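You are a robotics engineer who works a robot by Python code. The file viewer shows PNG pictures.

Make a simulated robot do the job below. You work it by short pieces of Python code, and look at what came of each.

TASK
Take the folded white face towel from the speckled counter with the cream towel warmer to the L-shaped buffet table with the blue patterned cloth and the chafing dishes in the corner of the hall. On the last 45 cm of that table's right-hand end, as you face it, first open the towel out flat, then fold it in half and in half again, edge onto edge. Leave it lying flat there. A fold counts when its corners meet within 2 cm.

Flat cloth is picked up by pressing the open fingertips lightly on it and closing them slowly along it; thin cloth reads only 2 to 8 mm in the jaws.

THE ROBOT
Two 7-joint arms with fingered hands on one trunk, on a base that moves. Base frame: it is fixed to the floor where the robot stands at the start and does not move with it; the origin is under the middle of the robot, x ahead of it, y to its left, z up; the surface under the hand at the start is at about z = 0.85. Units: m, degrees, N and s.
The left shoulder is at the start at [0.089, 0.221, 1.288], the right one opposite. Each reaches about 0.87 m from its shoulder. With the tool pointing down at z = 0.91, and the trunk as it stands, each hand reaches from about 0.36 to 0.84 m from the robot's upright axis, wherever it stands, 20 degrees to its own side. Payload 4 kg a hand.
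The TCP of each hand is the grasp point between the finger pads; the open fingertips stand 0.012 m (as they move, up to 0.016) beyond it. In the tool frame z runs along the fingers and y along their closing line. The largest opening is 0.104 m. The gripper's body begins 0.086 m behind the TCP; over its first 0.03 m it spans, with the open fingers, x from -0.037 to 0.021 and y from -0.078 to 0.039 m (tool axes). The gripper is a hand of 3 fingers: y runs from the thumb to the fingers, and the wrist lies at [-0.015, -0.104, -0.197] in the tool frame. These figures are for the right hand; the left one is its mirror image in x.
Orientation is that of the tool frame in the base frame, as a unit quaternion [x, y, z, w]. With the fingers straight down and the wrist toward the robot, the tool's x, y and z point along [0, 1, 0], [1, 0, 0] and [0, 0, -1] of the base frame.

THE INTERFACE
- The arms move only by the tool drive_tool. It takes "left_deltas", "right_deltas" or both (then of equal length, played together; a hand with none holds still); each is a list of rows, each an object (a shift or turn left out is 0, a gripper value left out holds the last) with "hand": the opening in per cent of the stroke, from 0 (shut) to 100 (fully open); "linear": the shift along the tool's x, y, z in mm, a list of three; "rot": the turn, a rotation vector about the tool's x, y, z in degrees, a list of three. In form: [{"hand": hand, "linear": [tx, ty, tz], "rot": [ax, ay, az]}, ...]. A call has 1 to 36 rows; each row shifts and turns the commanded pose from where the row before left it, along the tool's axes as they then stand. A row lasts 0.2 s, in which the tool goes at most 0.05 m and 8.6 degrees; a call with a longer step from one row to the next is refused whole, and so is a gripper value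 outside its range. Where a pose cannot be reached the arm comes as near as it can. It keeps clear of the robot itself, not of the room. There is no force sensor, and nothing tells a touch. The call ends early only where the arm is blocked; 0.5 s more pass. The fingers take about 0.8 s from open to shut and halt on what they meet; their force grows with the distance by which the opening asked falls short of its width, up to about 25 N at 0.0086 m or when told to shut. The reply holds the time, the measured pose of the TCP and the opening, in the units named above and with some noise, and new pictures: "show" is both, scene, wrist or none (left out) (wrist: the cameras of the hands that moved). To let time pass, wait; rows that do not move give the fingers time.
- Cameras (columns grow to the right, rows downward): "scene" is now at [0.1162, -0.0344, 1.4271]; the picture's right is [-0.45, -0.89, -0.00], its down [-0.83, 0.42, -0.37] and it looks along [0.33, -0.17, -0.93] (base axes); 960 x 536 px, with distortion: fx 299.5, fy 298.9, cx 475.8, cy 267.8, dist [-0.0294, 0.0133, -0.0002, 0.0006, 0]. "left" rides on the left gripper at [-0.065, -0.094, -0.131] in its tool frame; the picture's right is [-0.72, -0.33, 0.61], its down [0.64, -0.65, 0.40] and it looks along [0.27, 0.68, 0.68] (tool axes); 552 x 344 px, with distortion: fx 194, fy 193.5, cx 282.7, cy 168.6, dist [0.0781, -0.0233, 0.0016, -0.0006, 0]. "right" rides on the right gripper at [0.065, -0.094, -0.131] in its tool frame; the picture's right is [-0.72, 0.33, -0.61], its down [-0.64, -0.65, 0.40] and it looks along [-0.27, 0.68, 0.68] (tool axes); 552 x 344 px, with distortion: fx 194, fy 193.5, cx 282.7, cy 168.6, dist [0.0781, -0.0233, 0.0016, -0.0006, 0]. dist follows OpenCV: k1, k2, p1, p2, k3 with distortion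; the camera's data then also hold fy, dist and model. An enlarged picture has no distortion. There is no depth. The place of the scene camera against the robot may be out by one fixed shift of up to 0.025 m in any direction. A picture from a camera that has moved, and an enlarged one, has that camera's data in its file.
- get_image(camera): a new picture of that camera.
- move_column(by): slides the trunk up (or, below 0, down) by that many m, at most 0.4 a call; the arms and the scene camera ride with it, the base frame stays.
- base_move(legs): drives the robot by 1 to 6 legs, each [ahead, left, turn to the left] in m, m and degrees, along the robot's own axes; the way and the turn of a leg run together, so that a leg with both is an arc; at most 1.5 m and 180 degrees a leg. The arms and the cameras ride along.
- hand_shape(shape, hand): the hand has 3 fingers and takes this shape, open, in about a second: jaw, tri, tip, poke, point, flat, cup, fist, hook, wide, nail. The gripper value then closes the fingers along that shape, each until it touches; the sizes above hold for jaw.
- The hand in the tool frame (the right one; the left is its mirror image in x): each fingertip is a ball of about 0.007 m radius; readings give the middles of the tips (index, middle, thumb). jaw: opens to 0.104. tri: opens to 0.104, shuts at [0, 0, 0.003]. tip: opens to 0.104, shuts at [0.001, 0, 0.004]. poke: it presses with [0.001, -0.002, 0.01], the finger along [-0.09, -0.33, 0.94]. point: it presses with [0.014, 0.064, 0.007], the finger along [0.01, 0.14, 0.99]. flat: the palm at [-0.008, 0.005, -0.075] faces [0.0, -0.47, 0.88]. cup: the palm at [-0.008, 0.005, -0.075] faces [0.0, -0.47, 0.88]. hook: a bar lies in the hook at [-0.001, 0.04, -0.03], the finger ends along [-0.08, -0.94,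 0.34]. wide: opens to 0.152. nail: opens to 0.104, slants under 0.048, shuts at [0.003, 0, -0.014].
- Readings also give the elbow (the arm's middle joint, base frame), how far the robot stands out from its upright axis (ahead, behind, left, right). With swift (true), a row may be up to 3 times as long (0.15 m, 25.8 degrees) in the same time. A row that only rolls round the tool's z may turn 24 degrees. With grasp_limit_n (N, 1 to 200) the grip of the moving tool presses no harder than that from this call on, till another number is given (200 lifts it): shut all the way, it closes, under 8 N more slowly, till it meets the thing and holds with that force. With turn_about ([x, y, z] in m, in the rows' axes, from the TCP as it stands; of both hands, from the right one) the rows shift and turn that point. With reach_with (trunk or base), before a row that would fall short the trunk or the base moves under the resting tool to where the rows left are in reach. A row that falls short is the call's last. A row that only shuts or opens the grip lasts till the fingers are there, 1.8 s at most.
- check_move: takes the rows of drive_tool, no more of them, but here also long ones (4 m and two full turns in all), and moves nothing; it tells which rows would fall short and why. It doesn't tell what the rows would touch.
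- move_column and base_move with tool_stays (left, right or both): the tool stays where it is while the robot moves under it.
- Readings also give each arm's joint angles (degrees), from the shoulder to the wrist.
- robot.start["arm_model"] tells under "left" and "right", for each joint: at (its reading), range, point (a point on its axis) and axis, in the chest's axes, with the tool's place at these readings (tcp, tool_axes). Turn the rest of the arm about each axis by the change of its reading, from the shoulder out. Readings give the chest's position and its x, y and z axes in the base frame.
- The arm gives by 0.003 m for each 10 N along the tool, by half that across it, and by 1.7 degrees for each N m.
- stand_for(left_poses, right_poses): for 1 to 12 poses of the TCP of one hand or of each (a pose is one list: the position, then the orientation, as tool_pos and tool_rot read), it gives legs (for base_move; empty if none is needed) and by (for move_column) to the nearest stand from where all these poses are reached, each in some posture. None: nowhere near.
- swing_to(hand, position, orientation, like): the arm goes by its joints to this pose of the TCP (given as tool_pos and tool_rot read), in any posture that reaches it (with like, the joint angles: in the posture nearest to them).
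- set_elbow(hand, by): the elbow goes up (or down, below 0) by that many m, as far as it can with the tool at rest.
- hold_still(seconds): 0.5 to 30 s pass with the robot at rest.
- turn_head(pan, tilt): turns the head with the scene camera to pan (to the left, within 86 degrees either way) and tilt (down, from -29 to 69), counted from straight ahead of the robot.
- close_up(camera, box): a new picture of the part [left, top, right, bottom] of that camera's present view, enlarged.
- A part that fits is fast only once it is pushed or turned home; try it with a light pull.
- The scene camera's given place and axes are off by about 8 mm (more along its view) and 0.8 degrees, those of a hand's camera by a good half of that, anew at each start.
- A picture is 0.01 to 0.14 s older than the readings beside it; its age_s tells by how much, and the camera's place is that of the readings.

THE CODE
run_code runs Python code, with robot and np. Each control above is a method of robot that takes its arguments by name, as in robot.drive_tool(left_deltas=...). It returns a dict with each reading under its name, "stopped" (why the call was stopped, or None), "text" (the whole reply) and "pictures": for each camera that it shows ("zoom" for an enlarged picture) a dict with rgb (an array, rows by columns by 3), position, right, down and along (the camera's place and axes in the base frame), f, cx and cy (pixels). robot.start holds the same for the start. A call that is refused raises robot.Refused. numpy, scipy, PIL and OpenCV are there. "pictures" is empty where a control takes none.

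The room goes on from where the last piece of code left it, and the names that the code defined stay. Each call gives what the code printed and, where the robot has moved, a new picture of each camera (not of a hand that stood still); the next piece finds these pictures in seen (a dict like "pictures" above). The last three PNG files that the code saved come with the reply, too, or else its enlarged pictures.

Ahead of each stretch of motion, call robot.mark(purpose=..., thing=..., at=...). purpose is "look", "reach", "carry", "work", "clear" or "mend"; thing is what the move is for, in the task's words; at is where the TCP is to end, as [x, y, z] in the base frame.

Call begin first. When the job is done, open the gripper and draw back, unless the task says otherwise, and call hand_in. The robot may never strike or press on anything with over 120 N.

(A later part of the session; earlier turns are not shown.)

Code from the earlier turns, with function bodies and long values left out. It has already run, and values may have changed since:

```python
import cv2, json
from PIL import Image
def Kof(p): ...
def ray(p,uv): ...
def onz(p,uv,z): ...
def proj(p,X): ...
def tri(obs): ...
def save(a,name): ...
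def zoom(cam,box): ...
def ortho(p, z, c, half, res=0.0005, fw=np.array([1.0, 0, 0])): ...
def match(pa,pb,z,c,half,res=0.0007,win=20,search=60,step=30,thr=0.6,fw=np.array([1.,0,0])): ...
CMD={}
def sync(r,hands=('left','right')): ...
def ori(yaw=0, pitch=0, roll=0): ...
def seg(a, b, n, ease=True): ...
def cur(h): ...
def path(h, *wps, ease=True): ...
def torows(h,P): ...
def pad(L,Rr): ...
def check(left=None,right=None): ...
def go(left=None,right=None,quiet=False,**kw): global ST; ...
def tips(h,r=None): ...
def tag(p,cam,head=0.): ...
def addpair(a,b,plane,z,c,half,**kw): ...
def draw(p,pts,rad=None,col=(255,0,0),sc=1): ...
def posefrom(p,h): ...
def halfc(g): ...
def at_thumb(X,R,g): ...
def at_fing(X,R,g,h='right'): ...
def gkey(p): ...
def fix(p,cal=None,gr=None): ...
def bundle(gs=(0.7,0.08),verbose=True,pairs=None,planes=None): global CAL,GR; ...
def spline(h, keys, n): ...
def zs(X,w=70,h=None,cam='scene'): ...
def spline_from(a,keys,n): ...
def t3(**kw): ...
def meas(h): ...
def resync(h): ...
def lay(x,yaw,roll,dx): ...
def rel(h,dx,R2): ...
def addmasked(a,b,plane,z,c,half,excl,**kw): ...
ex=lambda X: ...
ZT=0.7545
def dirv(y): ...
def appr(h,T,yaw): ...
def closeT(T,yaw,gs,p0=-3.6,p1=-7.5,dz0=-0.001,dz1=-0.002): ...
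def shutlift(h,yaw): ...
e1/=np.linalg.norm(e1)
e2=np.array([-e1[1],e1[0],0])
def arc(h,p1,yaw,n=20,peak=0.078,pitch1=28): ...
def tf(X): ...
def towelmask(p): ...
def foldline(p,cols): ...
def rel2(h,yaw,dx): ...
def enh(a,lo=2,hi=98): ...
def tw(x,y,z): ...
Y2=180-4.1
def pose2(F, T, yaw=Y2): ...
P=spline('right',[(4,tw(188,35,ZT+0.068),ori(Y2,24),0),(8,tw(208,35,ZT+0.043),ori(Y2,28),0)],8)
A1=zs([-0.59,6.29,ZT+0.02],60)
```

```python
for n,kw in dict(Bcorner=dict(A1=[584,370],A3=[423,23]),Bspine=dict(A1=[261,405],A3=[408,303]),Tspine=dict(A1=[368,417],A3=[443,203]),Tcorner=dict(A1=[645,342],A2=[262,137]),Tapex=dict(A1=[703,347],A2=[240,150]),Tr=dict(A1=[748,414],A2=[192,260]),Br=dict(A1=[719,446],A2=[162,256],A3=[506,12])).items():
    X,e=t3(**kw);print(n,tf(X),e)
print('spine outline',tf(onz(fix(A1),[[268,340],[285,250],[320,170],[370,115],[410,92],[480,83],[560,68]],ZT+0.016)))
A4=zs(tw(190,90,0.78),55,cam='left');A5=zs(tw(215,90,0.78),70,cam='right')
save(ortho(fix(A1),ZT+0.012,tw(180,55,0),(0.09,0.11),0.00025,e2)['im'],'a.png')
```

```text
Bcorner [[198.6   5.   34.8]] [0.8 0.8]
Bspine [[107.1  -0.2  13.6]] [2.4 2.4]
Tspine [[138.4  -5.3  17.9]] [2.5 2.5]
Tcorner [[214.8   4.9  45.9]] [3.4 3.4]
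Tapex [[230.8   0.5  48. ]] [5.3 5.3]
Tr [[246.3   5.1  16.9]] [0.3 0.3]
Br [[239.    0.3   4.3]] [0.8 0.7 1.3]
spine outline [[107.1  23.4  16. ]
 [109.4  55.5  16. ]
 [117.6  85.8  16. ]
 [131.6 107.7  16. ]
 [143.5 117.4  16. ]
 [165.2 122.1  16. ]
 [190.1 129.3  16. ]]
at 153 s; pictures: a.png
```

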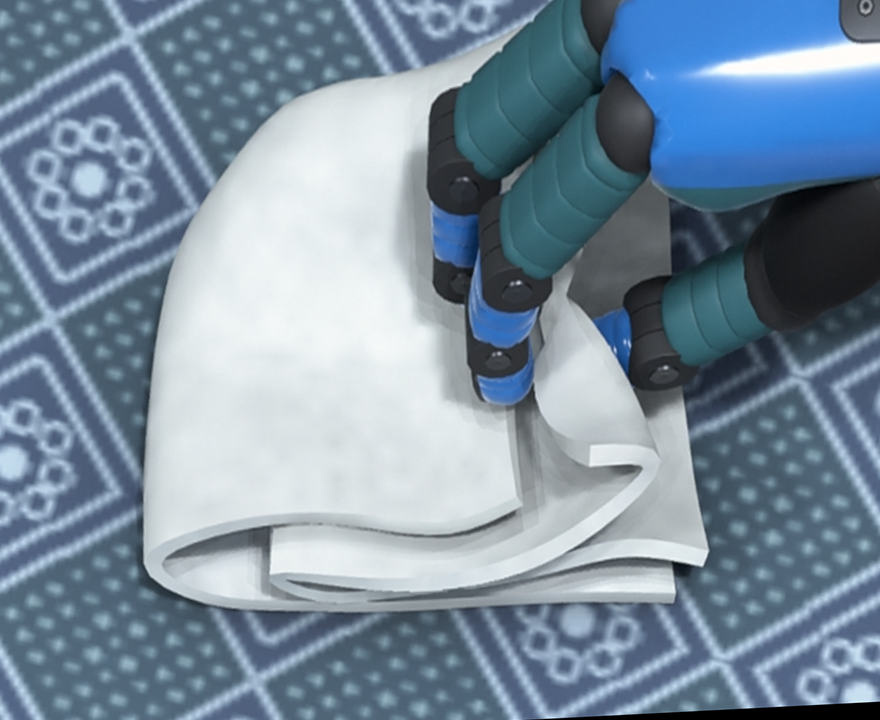

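```python
P=spline('right',[(3,tw(196,35,ZT+0.056),ori(Y2,27),0),(5,tw(186,35,ZT+0.058),ori(Y2,27),0),(9,tw(197,35,ZT+0.039),ori(Y2,30),0)],9)
r=go(right=P)
print(tf(tips('right')))
A1=zs([-0.59,6.29,ZT+0.02],60);A2=zs(tw(200,20,0.78),120,cam='right'); A3=zs(tw(170,50,0.78),45,cam='left')
```

```text
right pos [-0.5657, 6.2755, 0.7931] err mm [-1.5 -0.3 -0.4] deg [-0.1 -0.1  0.3] w 0.0125 tips [[0.0058, 0.0104, 0.0027], [-0.0109, 0.0122, 0.0025], [-0.0003, -0.0083, 0.001]]
[[185.2  28.8  41.5]
 [183.7  45.5  42.5]
 [202.2  35.   33.6]]
at 155 s; pictures: scene, right, 399_zoom.png, 401_zoom.png, 403_zoom.png
```

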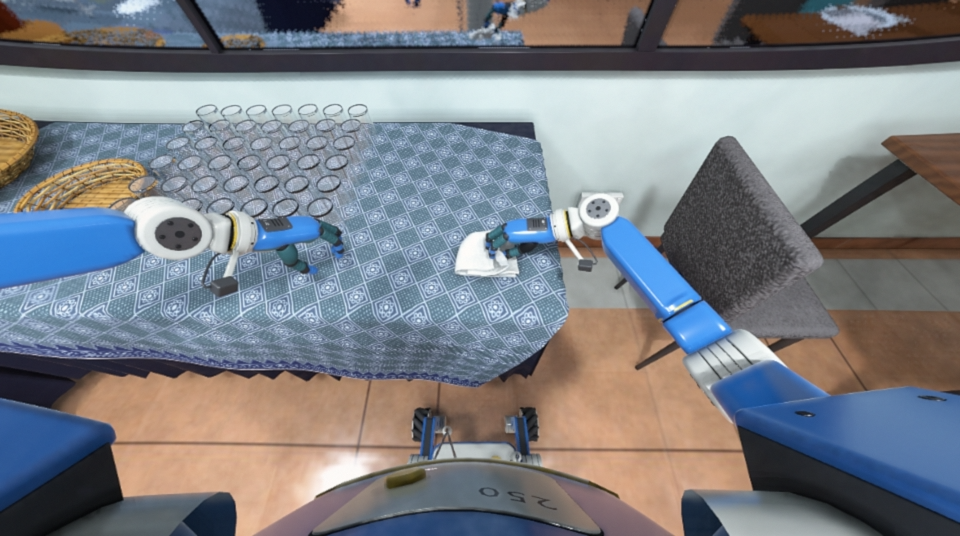

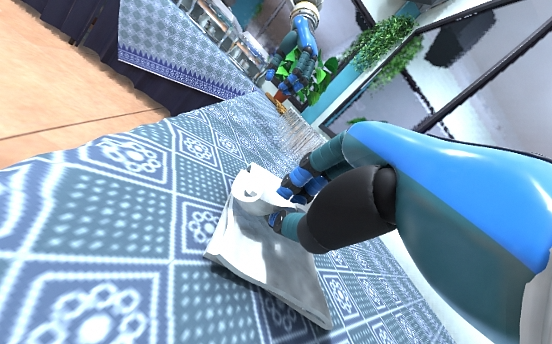

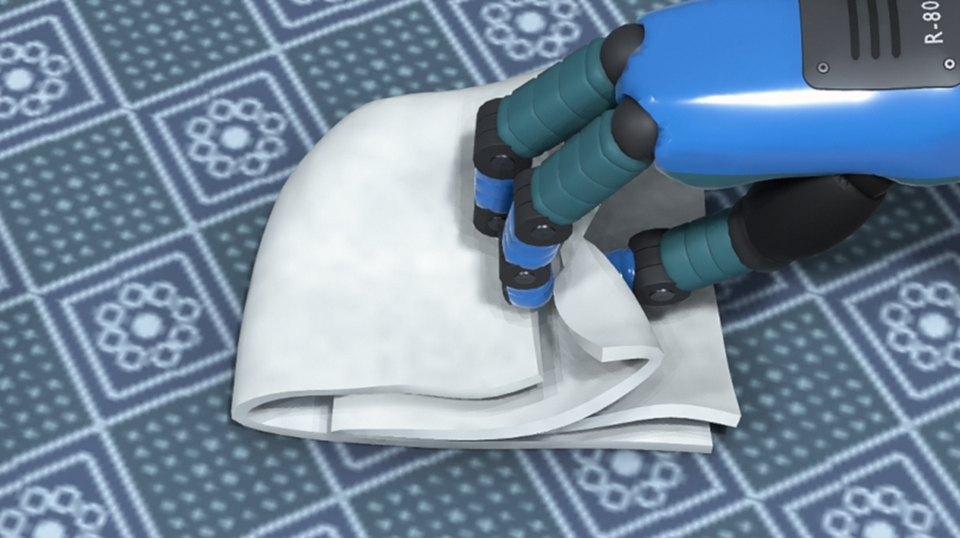

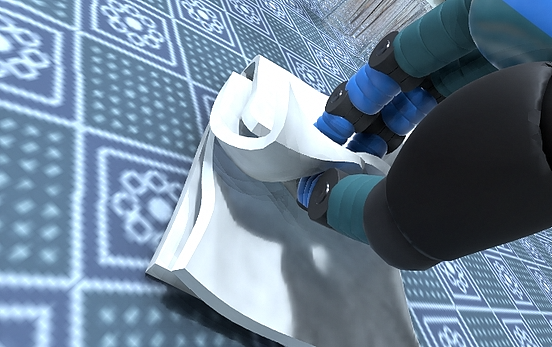

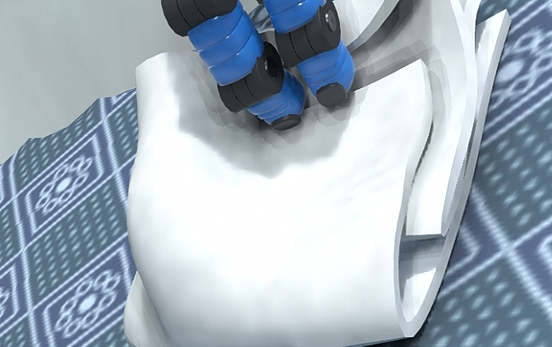

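```python
robot.mark(purpose='clear',thing='white face towel',at=tw(235,25,ZT+0.085).tolist())
p,R,g=cur('right');th=p+R.apply([0,-0.0085,0.001])
P=[(at_thumb(th+b*e1+[0,0,u],R,gg),R,gg) for gg,b,u in[(16,0.005,0.001),(27,0.014,0.002),(38,0.025,0.003)]]
q=P[-1][0];print(tf(q))
P+=spline_from(P[-1],[(3,q+0.03*e1+[0,0,0.010],ori(Y2,26),42),(7,tw(245,25,ZT+0.095),ori(Y2,8),42)],7)
r=go(right=P)
A1=zs([-0.59,6.29,ZT+0.02],60);A2=zs(tw(220,25,0.775),110,cam='right'); A3=zs(tw(170,50,0.775),45,cam='left')
```

```text
[[206.8  35.   53.1]]
right pos [-0.5181, 6.2619, 0.8497] err mm [-1.  -0.4  0.2] deg [ 0.  -0.  -0.1] w 0.0427 tips [[0.0056, 0.0293, 0.0051], [-0.0112, 0.0296, 0.0035], [-0.0003, -0.03, 0.0026]]
at 158 s; pictures: scene, right, 407_zoom.png, 409_zoom.png, 411_zoom.png
```

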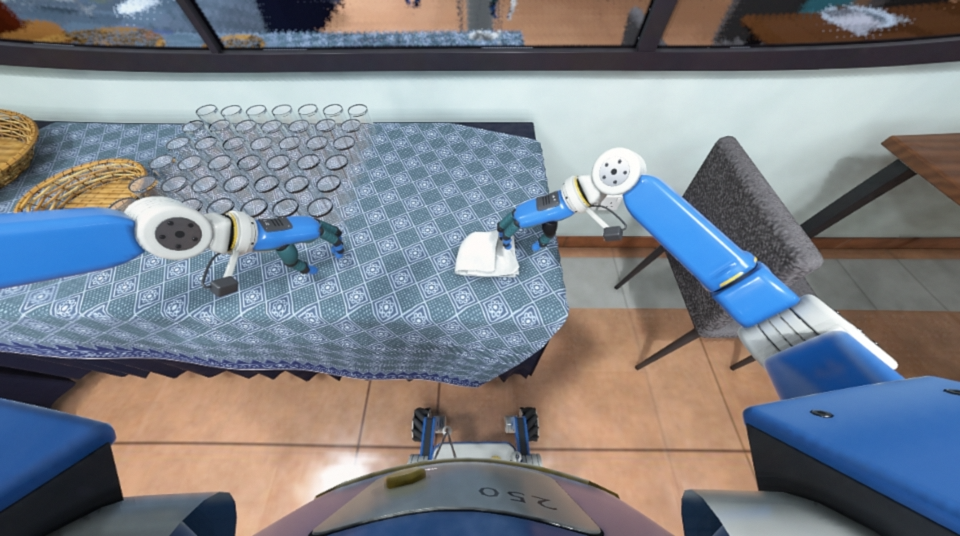

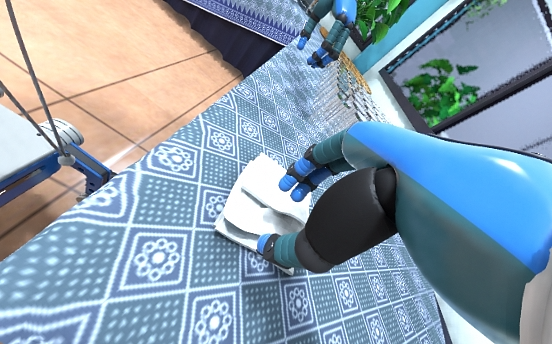

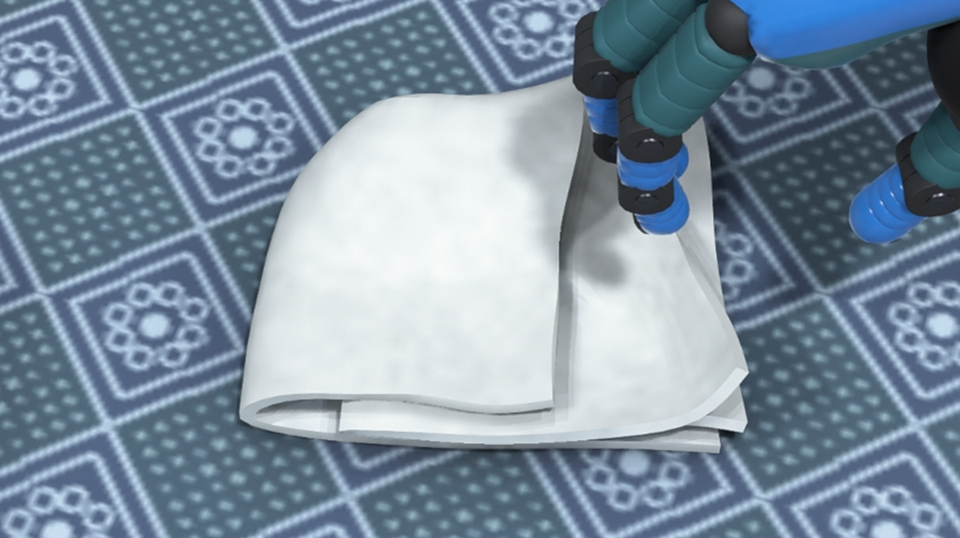

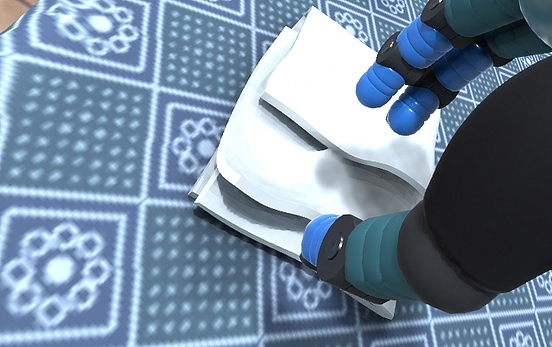

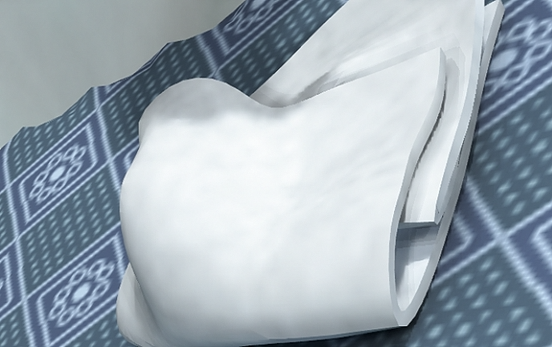

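```python
B2=zs(tw(195,45,0.777),35,cam='right');B3=zs(tw(195,45,0.777),22,cam='left');B1=zs(tw(205,45,0.777),22)
for n,kw in dict(L4=dict(A1=[552,403],A2=[262,93],A3=[441,48]),L3=dict(A1=[738,368],A2=[228,170]),L2=dict(A1=[746,420],A2=[198,200]),dip=dict(A2=[329,148],A3=[283,105])).items():
    X,e=t3(**kw);print(n,tf(X),e)
```

```text
L4 [[190.   -0.8  26.2]] [0.6 0.3 0.8]
L3 [[241.7   2.3  41.2]] [2.3 2.3]
L2 [[246.    2.5  16.5]] [0.5 0.5]
dip [[190.1  46.2  28.8]] [3.8 3.8]
at 158 s; pictures: 414_zoom.png, 416_zoom.png, 418_zoom.png
```

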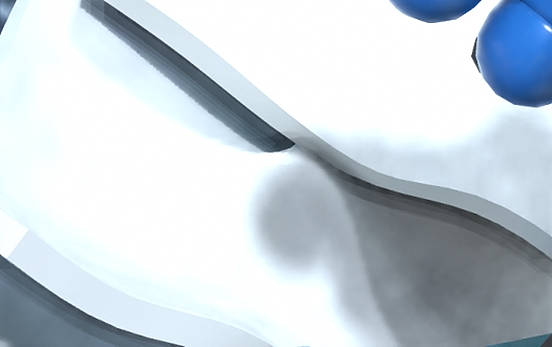

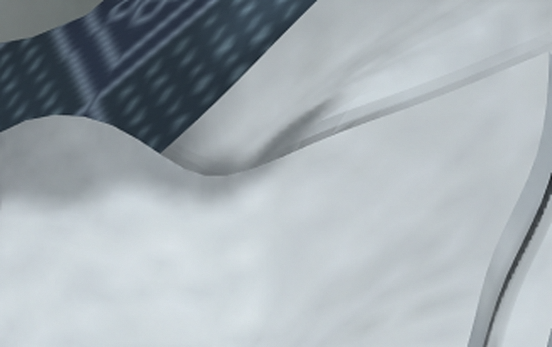

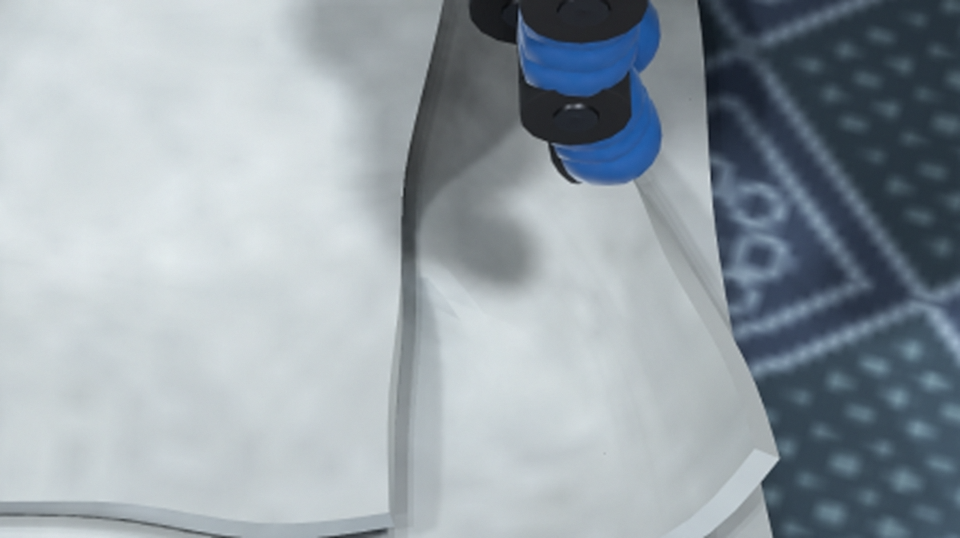

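```python
C2=zs(tw(215,70,0.775),65,cam='right');C3=zs(tw(205,60,0.78),38,cam='left');C1=zs(tw(215,75,0.777),30)
save(np.vstack([np.hstack([C2['rgb'],C3['rgb']]),np.hstack([enh(C2['rgb']),enh(C3['rgb'])])]),'a.png');save(C1['rgb'],'b.png')
save(cv2.resize(enh(A2['rgb'])[0:340,150:450],None,fx=3,fy=3,interpolation=cv2.INTER_CUBIC),'c.png')
```

```text
at 158 s; pictures: a.png, b.png, c.png
```

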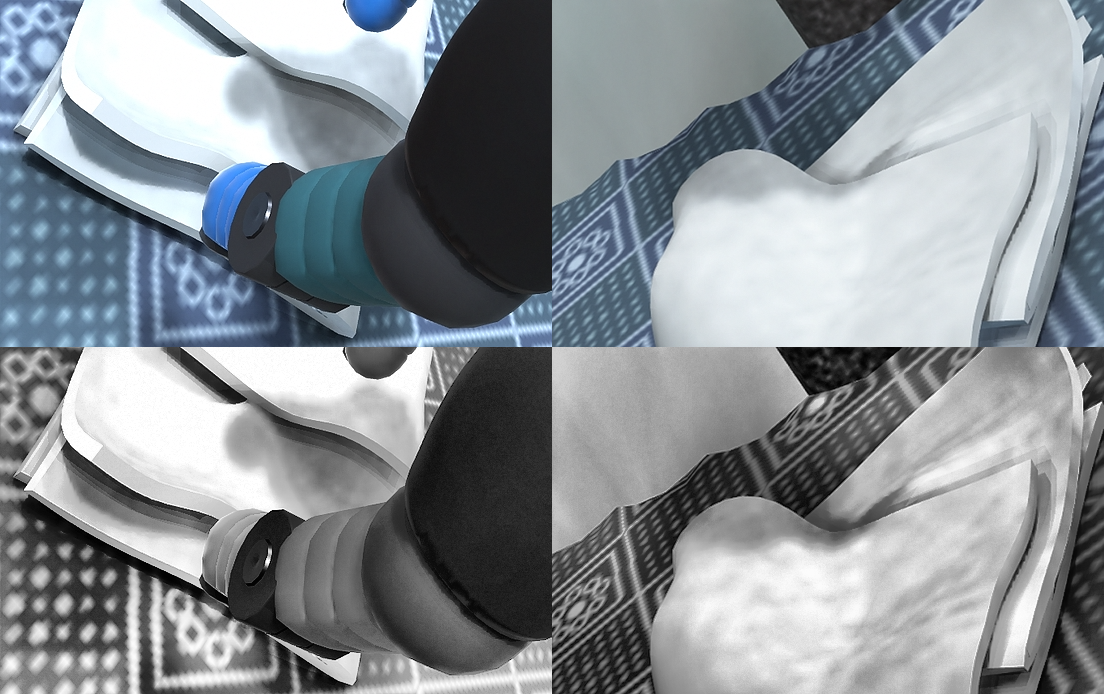

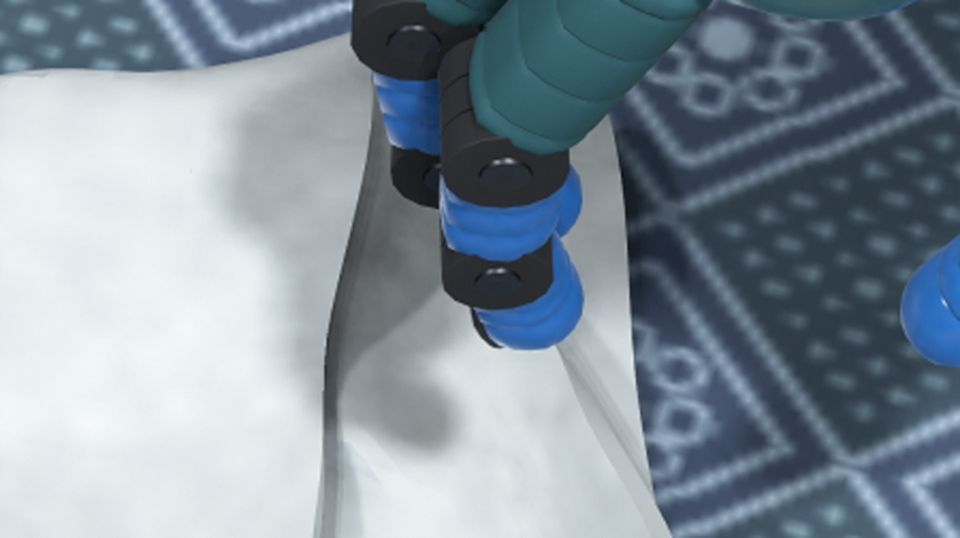

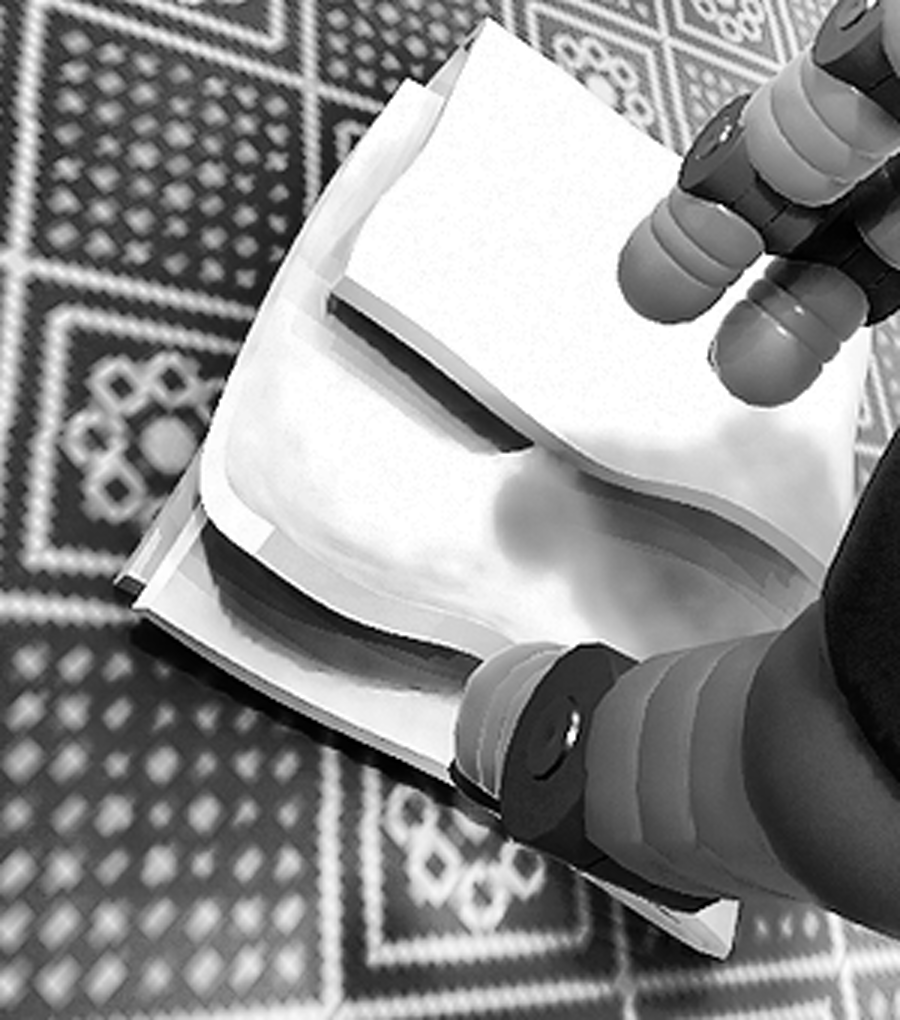

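```python
for z in(0.020,0.028): print(tf(onz(fix(A1),[[738,368],[728,335],[715,305],[700,272],[680,238]],ZT+z)))
print('L4 edge',tf(onz(fix(A1),[[552,403],[556,320],[560,250],[570,190],[583,115]],ZT+0.026)))
print('L3 edge from right cam',tf(onz(fix(A2),[[228,170],[260,200],[290,213],[315,218]],ZT+0.022)))
print('L4 edge from right cam',tf(onz(fix(A2),[[262,93],[300,122],[330,145],[355,158],[390,168],[425,190]],ZT+0.026)))
print('snag',tf(t3(B2=[296,146],B1=[420,275])[0]),t3(B2=[296,146],B1=[420,275])[1])
```

```text
[[243.5  18.1  20. ]
 [240.8  29.3  20. ]
 [237.2  39.6  20. ]
 [232.9  51.   20. ]
 [227.1  63.   20. ]]
[[242.5  13.1  28. ]
 [239.8  24.1  28. ]
 [236.3  34.2  28. ]
 [232.1  45.5  28. ]
 [226.3  57.3  28. ]]
L4 edge [[190.2   0.   26. ]
 [190.7  28.   26. ]
 [191.3  52.7  26. ]
 [193.8  74.6  26. ]
 [197.2 103.1  26. ]]
L3 edge from right cam [[231.    5.1  22. ]
 [233.6  24.   22. ]
 [230.1  39.3  22. ]
 [224.6  51.8  22. ]]
L4 edge from right cam [[189.4  -0.5  26. ]
 [188.7  23.4  26. ]
 [188.2  43.3  26. ]
 [184.5  59.4  26. ]
 [174.2  82.3  26. ]
 [170.1 109.3  26. ]]
snag [[193.7  41.   29. ]] [0.7 0.7]
at 158 s; pictures: none, as the robot has not moved
```

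```python
robot.mark(purpose='mend',thing='snagged top layer of the white face towel',at=tw(195,39,ZT+0.027).tolist())
T4=tw(223,39,ZT+0.0205)
def tp(g,dz,T=None):
    c=2*halfc(g);R=ori(Y2,np.degrees(np.arcsin((dz+0.001)/c)));return (at_thumb(T4 if T is None else T,R,g),R,g)
a0=tp(35,0.0045)
P=spline('right',[(4,a0[0]+[0,0,0.025],a0[1],35),(8,a0[0],a0[1],35)],8)
r=go(right=P,grasp_limit_n=12)
print(tf(tips('right')),meas('right')[0]-CMD['right'][0])
A1=zs([-0.57,6.29,ZT+0.02],45);A2=zs(tw(200,35,0.775),80,cam='right'); A3=zs(tw(190,40,0.78),35,cam='left')
```

```text
right pos [-0.5641, 6.2806, 0.7815] err mm [-1.   0.9  0.8] deg [0.1 0.2 0.1] w 0.0364 tips [[0.0071, 0.025, 0.0034], [-0.0102, 0.0249, 0.0039], [-0.001, -0.0255, 0.0029]]
[[171.6  32.7  26.4]
 [171.6  50.   25.9]
 [221.8  40.9  21.3]] [-0.0007  0.0007  0.0015]
at 160 s; pictures: scene, right, 428_zoom.png, 430_zoom.png, 432_zoom.png
```

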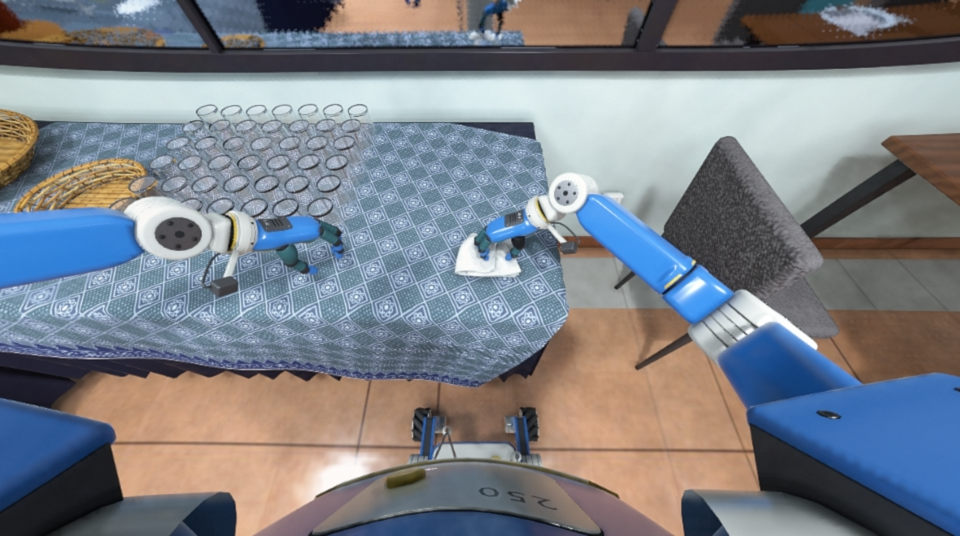

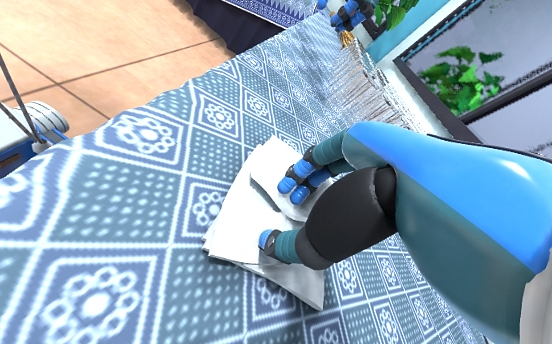

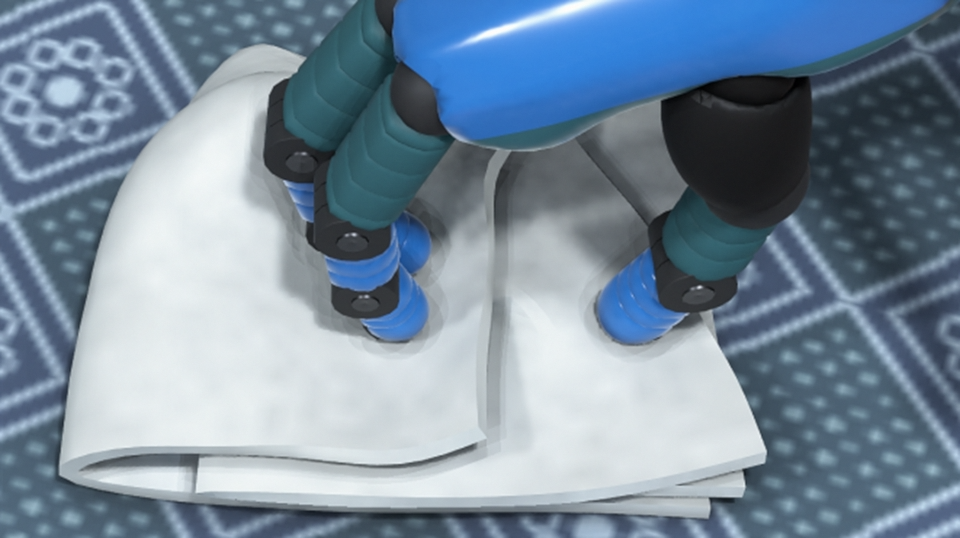

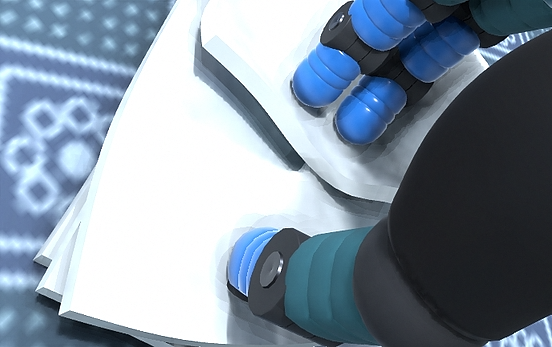

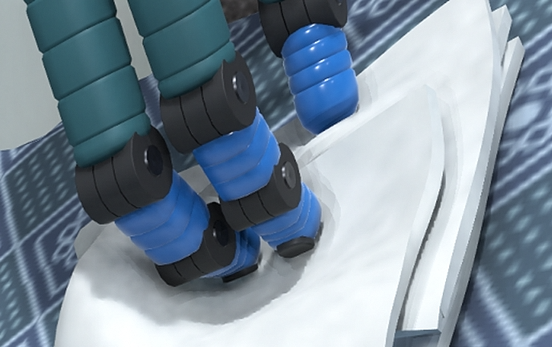

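```python
P=[tp(g,0.0042) for g in(39,43,47,51)]
r=go(right=P)
print(tf(tips('right')),meas('right')[0]-CMD['right'][0])
A1=zs([-0.57,6.29,ZT+0.02],45);A2=zs(tw(190,35,0.775),80,cam='right'); A3=zs(tw(185,40,0.78),35,cam='left')
```

```text
right pos [-0.5726, 6.2789, 0.7806] err mm [-1.1 -1.4  0. ] deg [0.1 0.2 0.1] w 0.0383 tips [[0.0062, 0.0238, 0.0024], [-0.0107, 0.0287, 0.0045], [0.0006, -0.0219, 0.002]]
[[164.5  31.3  25.6]
 [159.4  48.2  23.9]
 [210.1  37.   22.3]] [-0.0014 -0.0013  0.0004]
at 162 s; pictures: scene, right, 437_zoom.png, 439_zoom.png, 441_zoom.png
```

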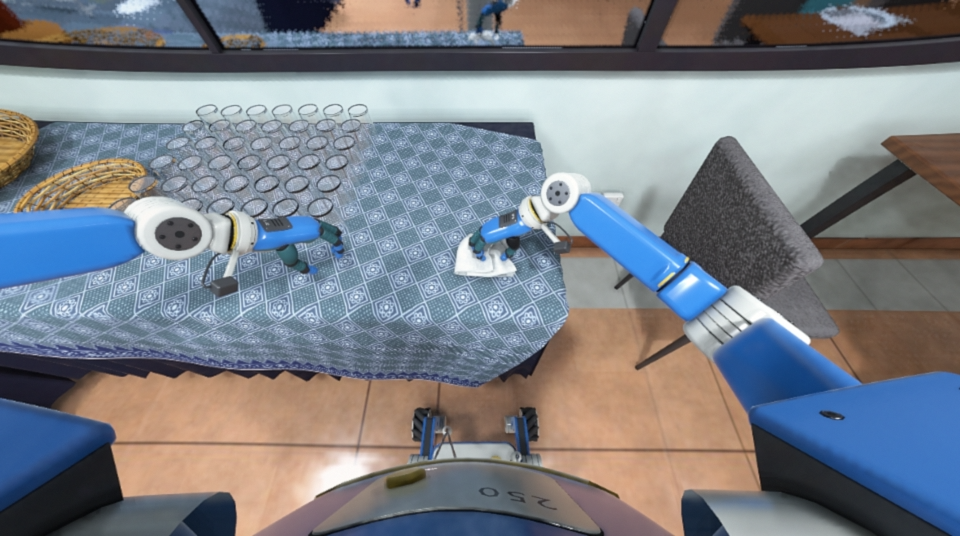

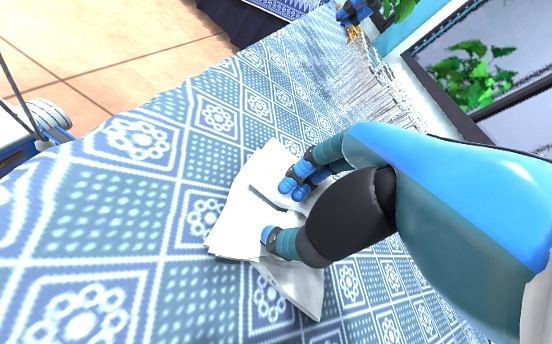

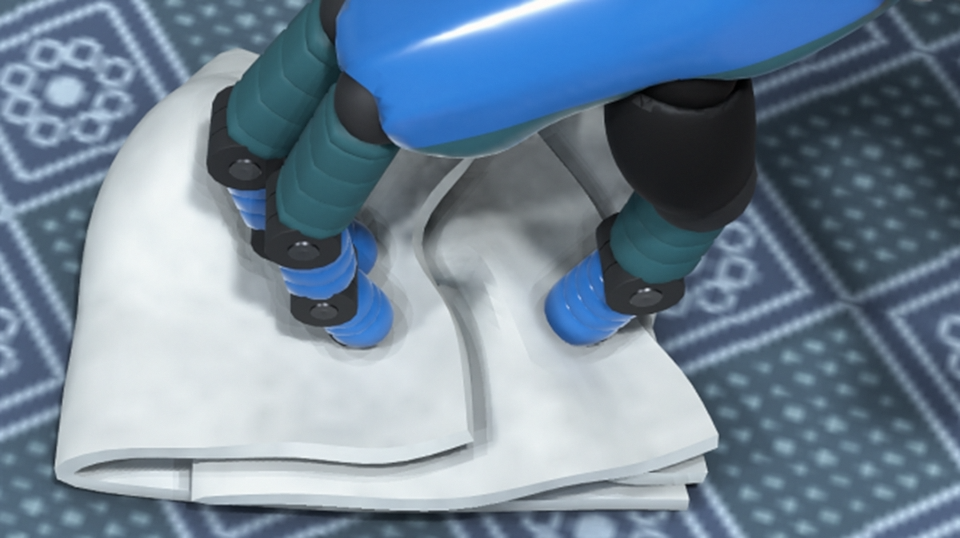

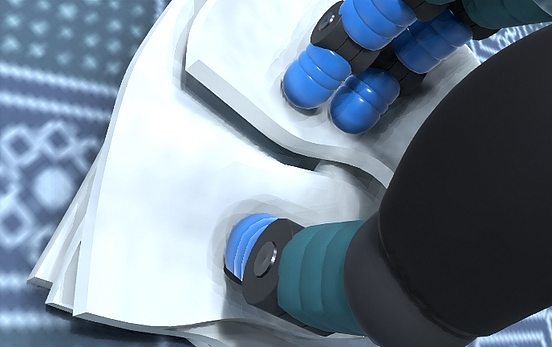

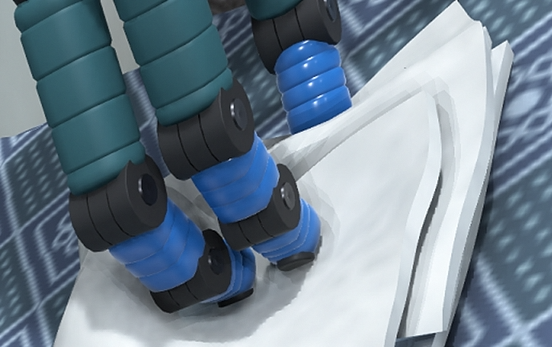

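```python
p,R,g=cur('right')
P=[(p+[0,0,0.003],R,40),(p+[0,0,0.010],R,40)]
P+=spline_from(P[-1],[(4,p+0.02*e1-0.01*e2+[0,0,0.05],ori(Y2,0),40)],4)
r=go(right=P)
A1=zs([-0.585,6.29,ZT+0.02],50);A2=zs(tw(195,35,0.775),90,cam='right'); A3=zs(tw(185,45,0.78),40,cam='left')
```

```text
right pos [-0.5526, 6.2688, 0.8306] err mm [-0.3 -0.1  0. ] deg [ 0.3  0.2 -0. ] w 0.0408 tips [[0.0062, 0.0283, 0.0032], [-0.0111, 0.0278, 0.004], [0.0, -0.0294, 0.0032]]
at 163 s; pictures: scene, right, 445_zoom.png, 447_zoom.png, 449_zoom.png
```

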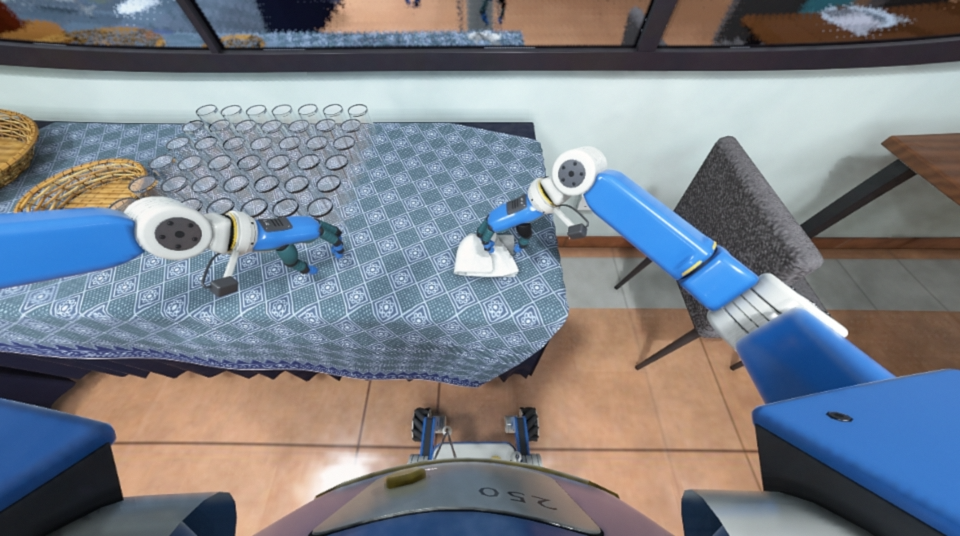

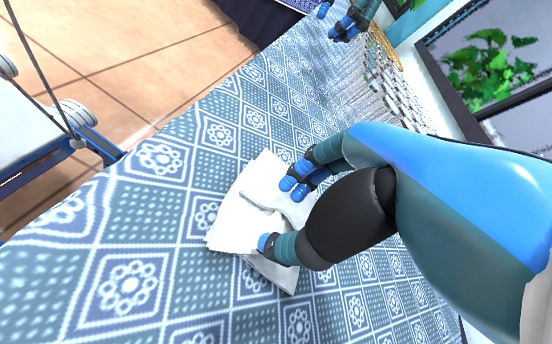

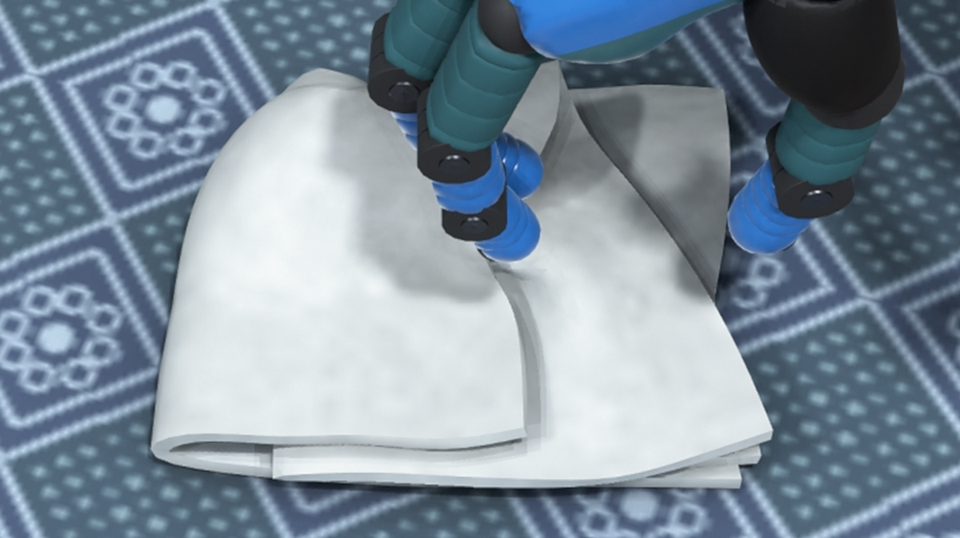

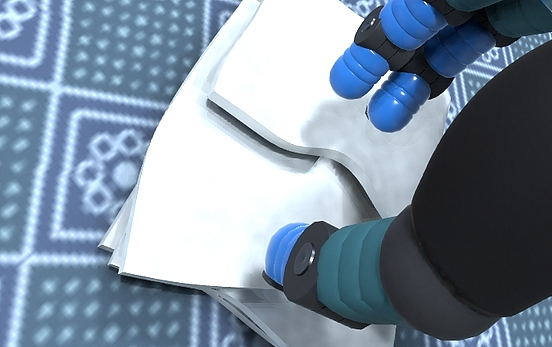

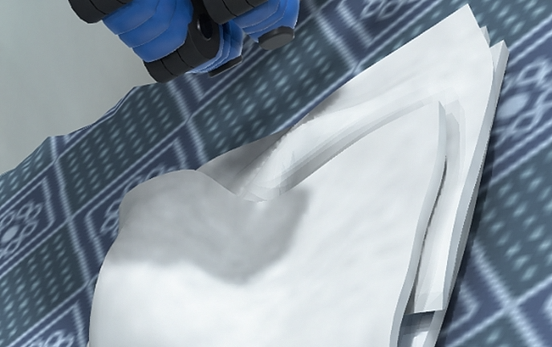

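```python
X,e=t3(A2=[324,155],A3=[250,200]);print(tf(X),e)
B2=zs(X,24,cam='right');B3=zs(X,22,cam='left');B1=zs(X,16)
save(np.vstack([np.hstack([B2['rgb'],B3['rgb']]),np.hstack([enh(B2['rgb']),enh(B3['rgb'])])]),'a.png');save(enh(B1['rgb']),'b.png')
```

```text
[[176.7  49.4  26.8]] [2.7 2.7]
at 163 s; pictures: a.png, b.png
```

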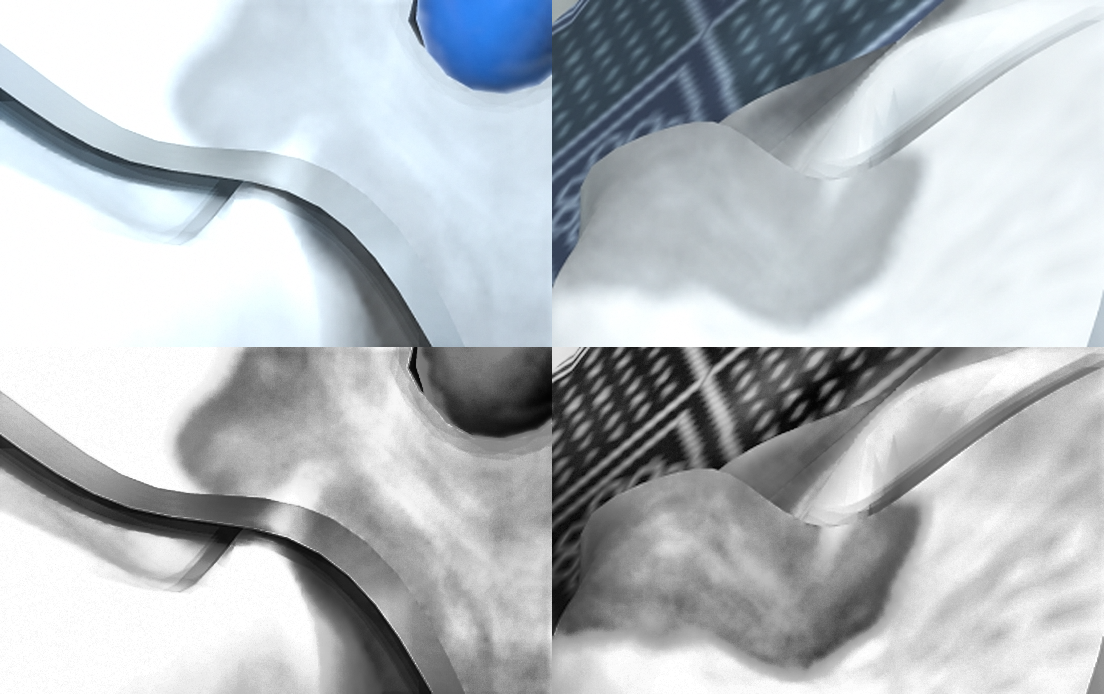

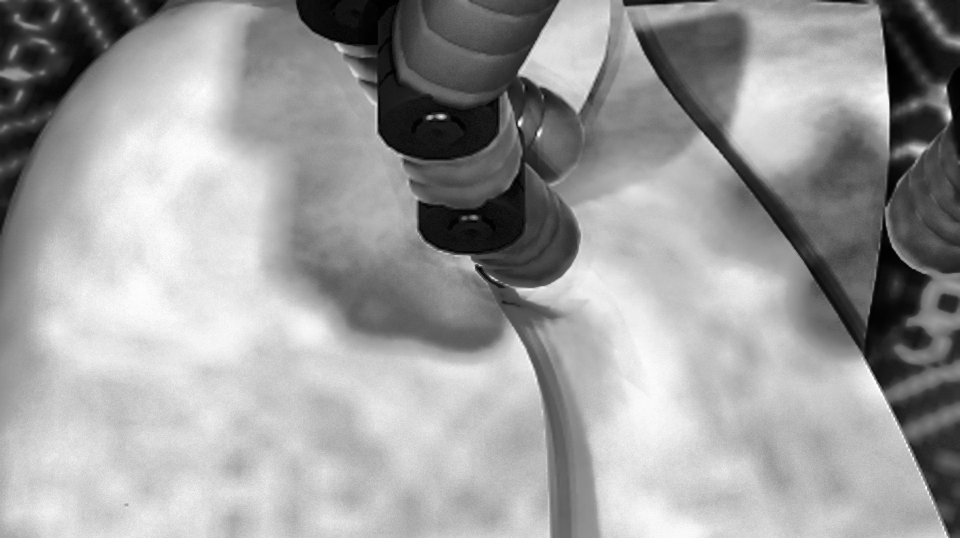

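```python
resync('left')
YL2=-4.1
robot.mark(purpose='mend',thing='snagged top layer of the white face towel',at=tw(182,18,ZT+0.03).tolist())
PR=spline('right',[(8,tw(335,15,ZT+0.085),ori(150,12),30)],8)
PL_=spline('left',[(7,tw(20,-5,ZT+0.115),ori(16,0),32),(13,tw(150,-25,ZT+0.085),ori(YL2+6,-3),28)],13)
r=check(left=PL_,right=PR)
r=go(left=PL_,right=PR)
A1=zs([-0.585,6.29,ZT+0.02],50);A2=zs(tw(195,50,0.775),65,cam='right'); A3=zs(tw(185,45,0.78),100,cam='left')
```

```text
left offset [ 0.3 -0.3 -2.3]
every row is in reach
left fingertips at the last pose, as now bent (base frame): [[-0.59, 6.215, 0.836], [-0.591, 6.232, 0.836], [-0.643, 6.219, 0.84]]
right fingertips at the last pose, as now bent (base frame): [[-0.457, 6.254, 0.841], [-0.448, 6.269, 0.841], [-0.405, 6.232, 0.83]]
left pos [-0.6156, 6.2203, 0.8412] err mm [-0.2  1.   1.7] deg [-0.1  0.1 -0. ] w 0.0283 tips [[-0.0061, 0.0216, 0.0039], [0.011, 0.0218, 0.0042], [0.0001, -0.0228, 0.0028]]
right pos [-0.429, 6.2458, 0.8393] err mm [-1.  -0.1 -0.2] deg [-0.2  0.2  0.3] w 0.033 tips [[0.0057, 0.0228, 0.0047], [-0.0102, 0.0225, 0.0033], [0.0, -0.0242, 0.0017]]
at 167 s; pictures: scene, right, left, 461_zoom.png, 463_zoom.png, 465_zoom.png
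```

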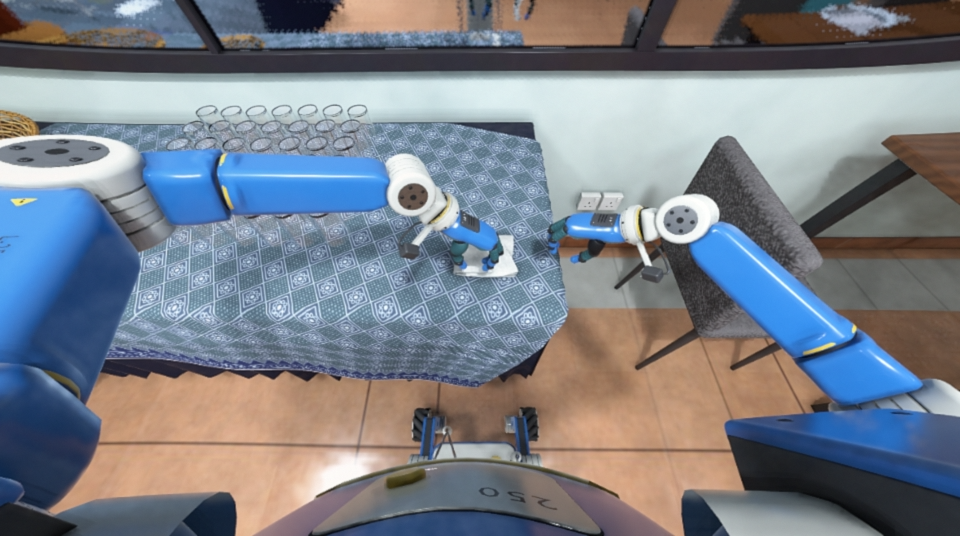

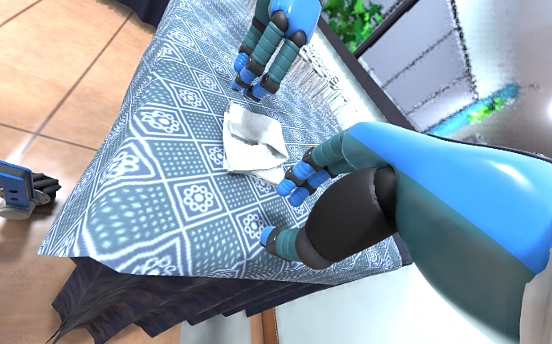

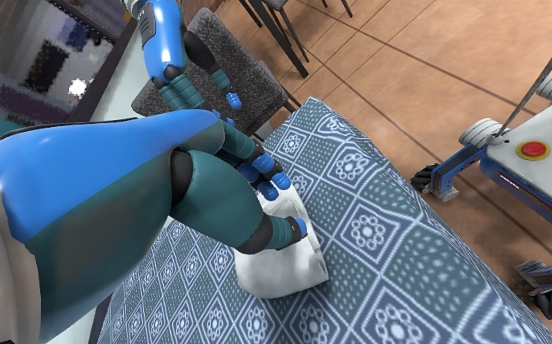

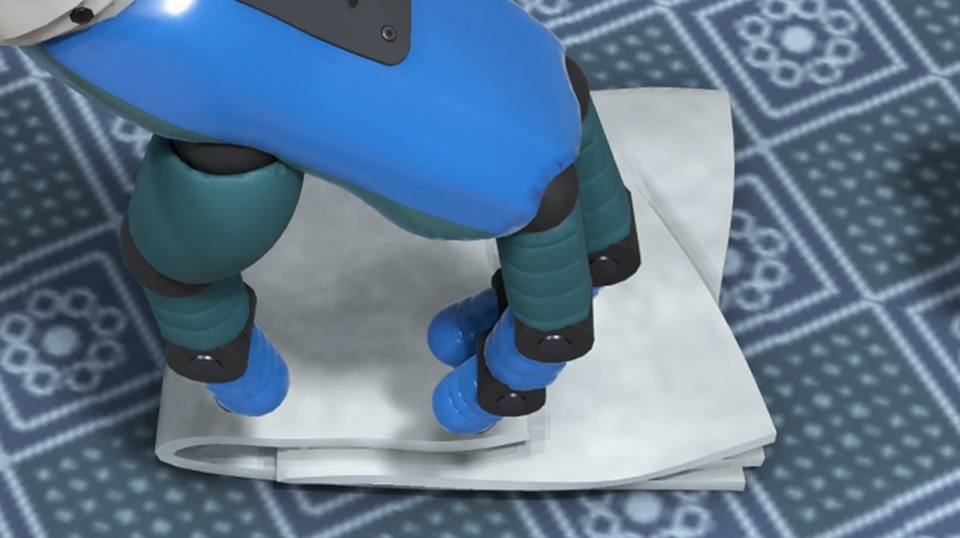

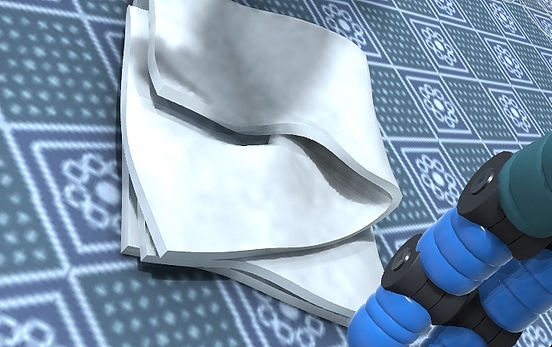

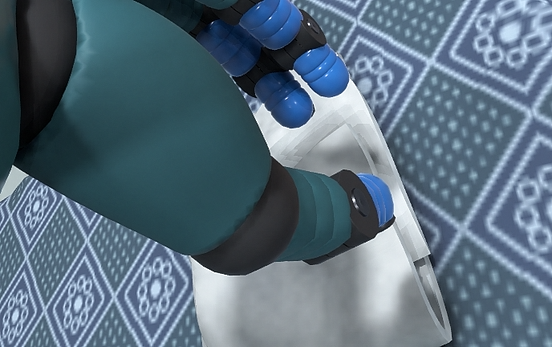

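```python
def loadpic(n,cam):
    d=json.load(open(f'/workdir/runs/start0/pics/{n}_zoom.json'));Q={k:(np.array(v) if isinstance(v,list) else v) for k,v in d.items()}
    Q['rgb']=np.array(Image.open(f'/workdir/runs/start0/pics/{n}_zoom.png').convert('RGB'));return tag(Q,cam)
Q1=loadpic(445,'scene');Q2=loadpic(447,'right');Q3=loadpic(449,'left')
for n,kw in dict(L4=dict(Q1=[524,429],A2=[158,88],Q2=[211,92],Q3=[439,101]),L3=dict(Q1=[772,431],A2=[164,251],Q2=[124,270],Q3=[468,4]),L2=dict(Q1=[761,453],A2=[142,255]),L1=dict(Q1=[741,480],A2=[122,250]),crease=dict(Q1=[556,62],A2=[399,197]),snag=dict(A2=[277,135],Q2=[323,156]),rfold=dict(Q1=[723,90],Q2=[292,292]) if False else dict(Q1=[723,90],A2=[345,325])).items():
    X,e=t3(**kw);print(n,tf(X),e)
print('L4 edge',tf(onz(fix(A2),[[158,88],[190,107],[215,120],[245,127],[277,122]],ZT+0.0255)))
print('L3 near edge',tf(onz(fix(Q1),[[400,474],[500,480],[600,479]],ZT+0.018)))
print('L4 near edge',tf(onz(fix(Q1),[[250,434],[350,436],[420,442],[480,438]],ZT+0.024)))
```

```text
L4 [[186.6  -1.2  26.4]] [1.4 0.3 0.8 0.4]
L3 [[245.    8.   15.6]] [1.2 0.2 0.6 0.8]
L2 [[243.4   5.5   9.6]] [1.1 1.1]
L1 [[239.3   1.5   3.9]] [0.9 0.9]
crease [[191.5 100.9  35.9]] [0.3 0.3]
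snag [[179.   47.4  26.5]] [1.1 1.1]
rfold [[233.6 105.5   5.4]] [10.4 10.4]
L4 edge [[185.5  -1.   25.5]
 [186.9  11.3  25.5]
 [187.1  21.5  25.5]
 [182.8  34.4  25.5]
 [170.5  49.9  25.5]]
L3 near edge [[158.3  -8.2  18. ]
 [181.6  -8.7  18. ]
 [204.9  -7.2  18. ]]
L4 near edge [[123.   -2.7  24. ]
 [146.3  -2.1  24. ]
 [162.7  -2.9  24. ]
 [176.6  -1.1  24. ]]
at 167 s; pictures: none, as the robot has not moved
```

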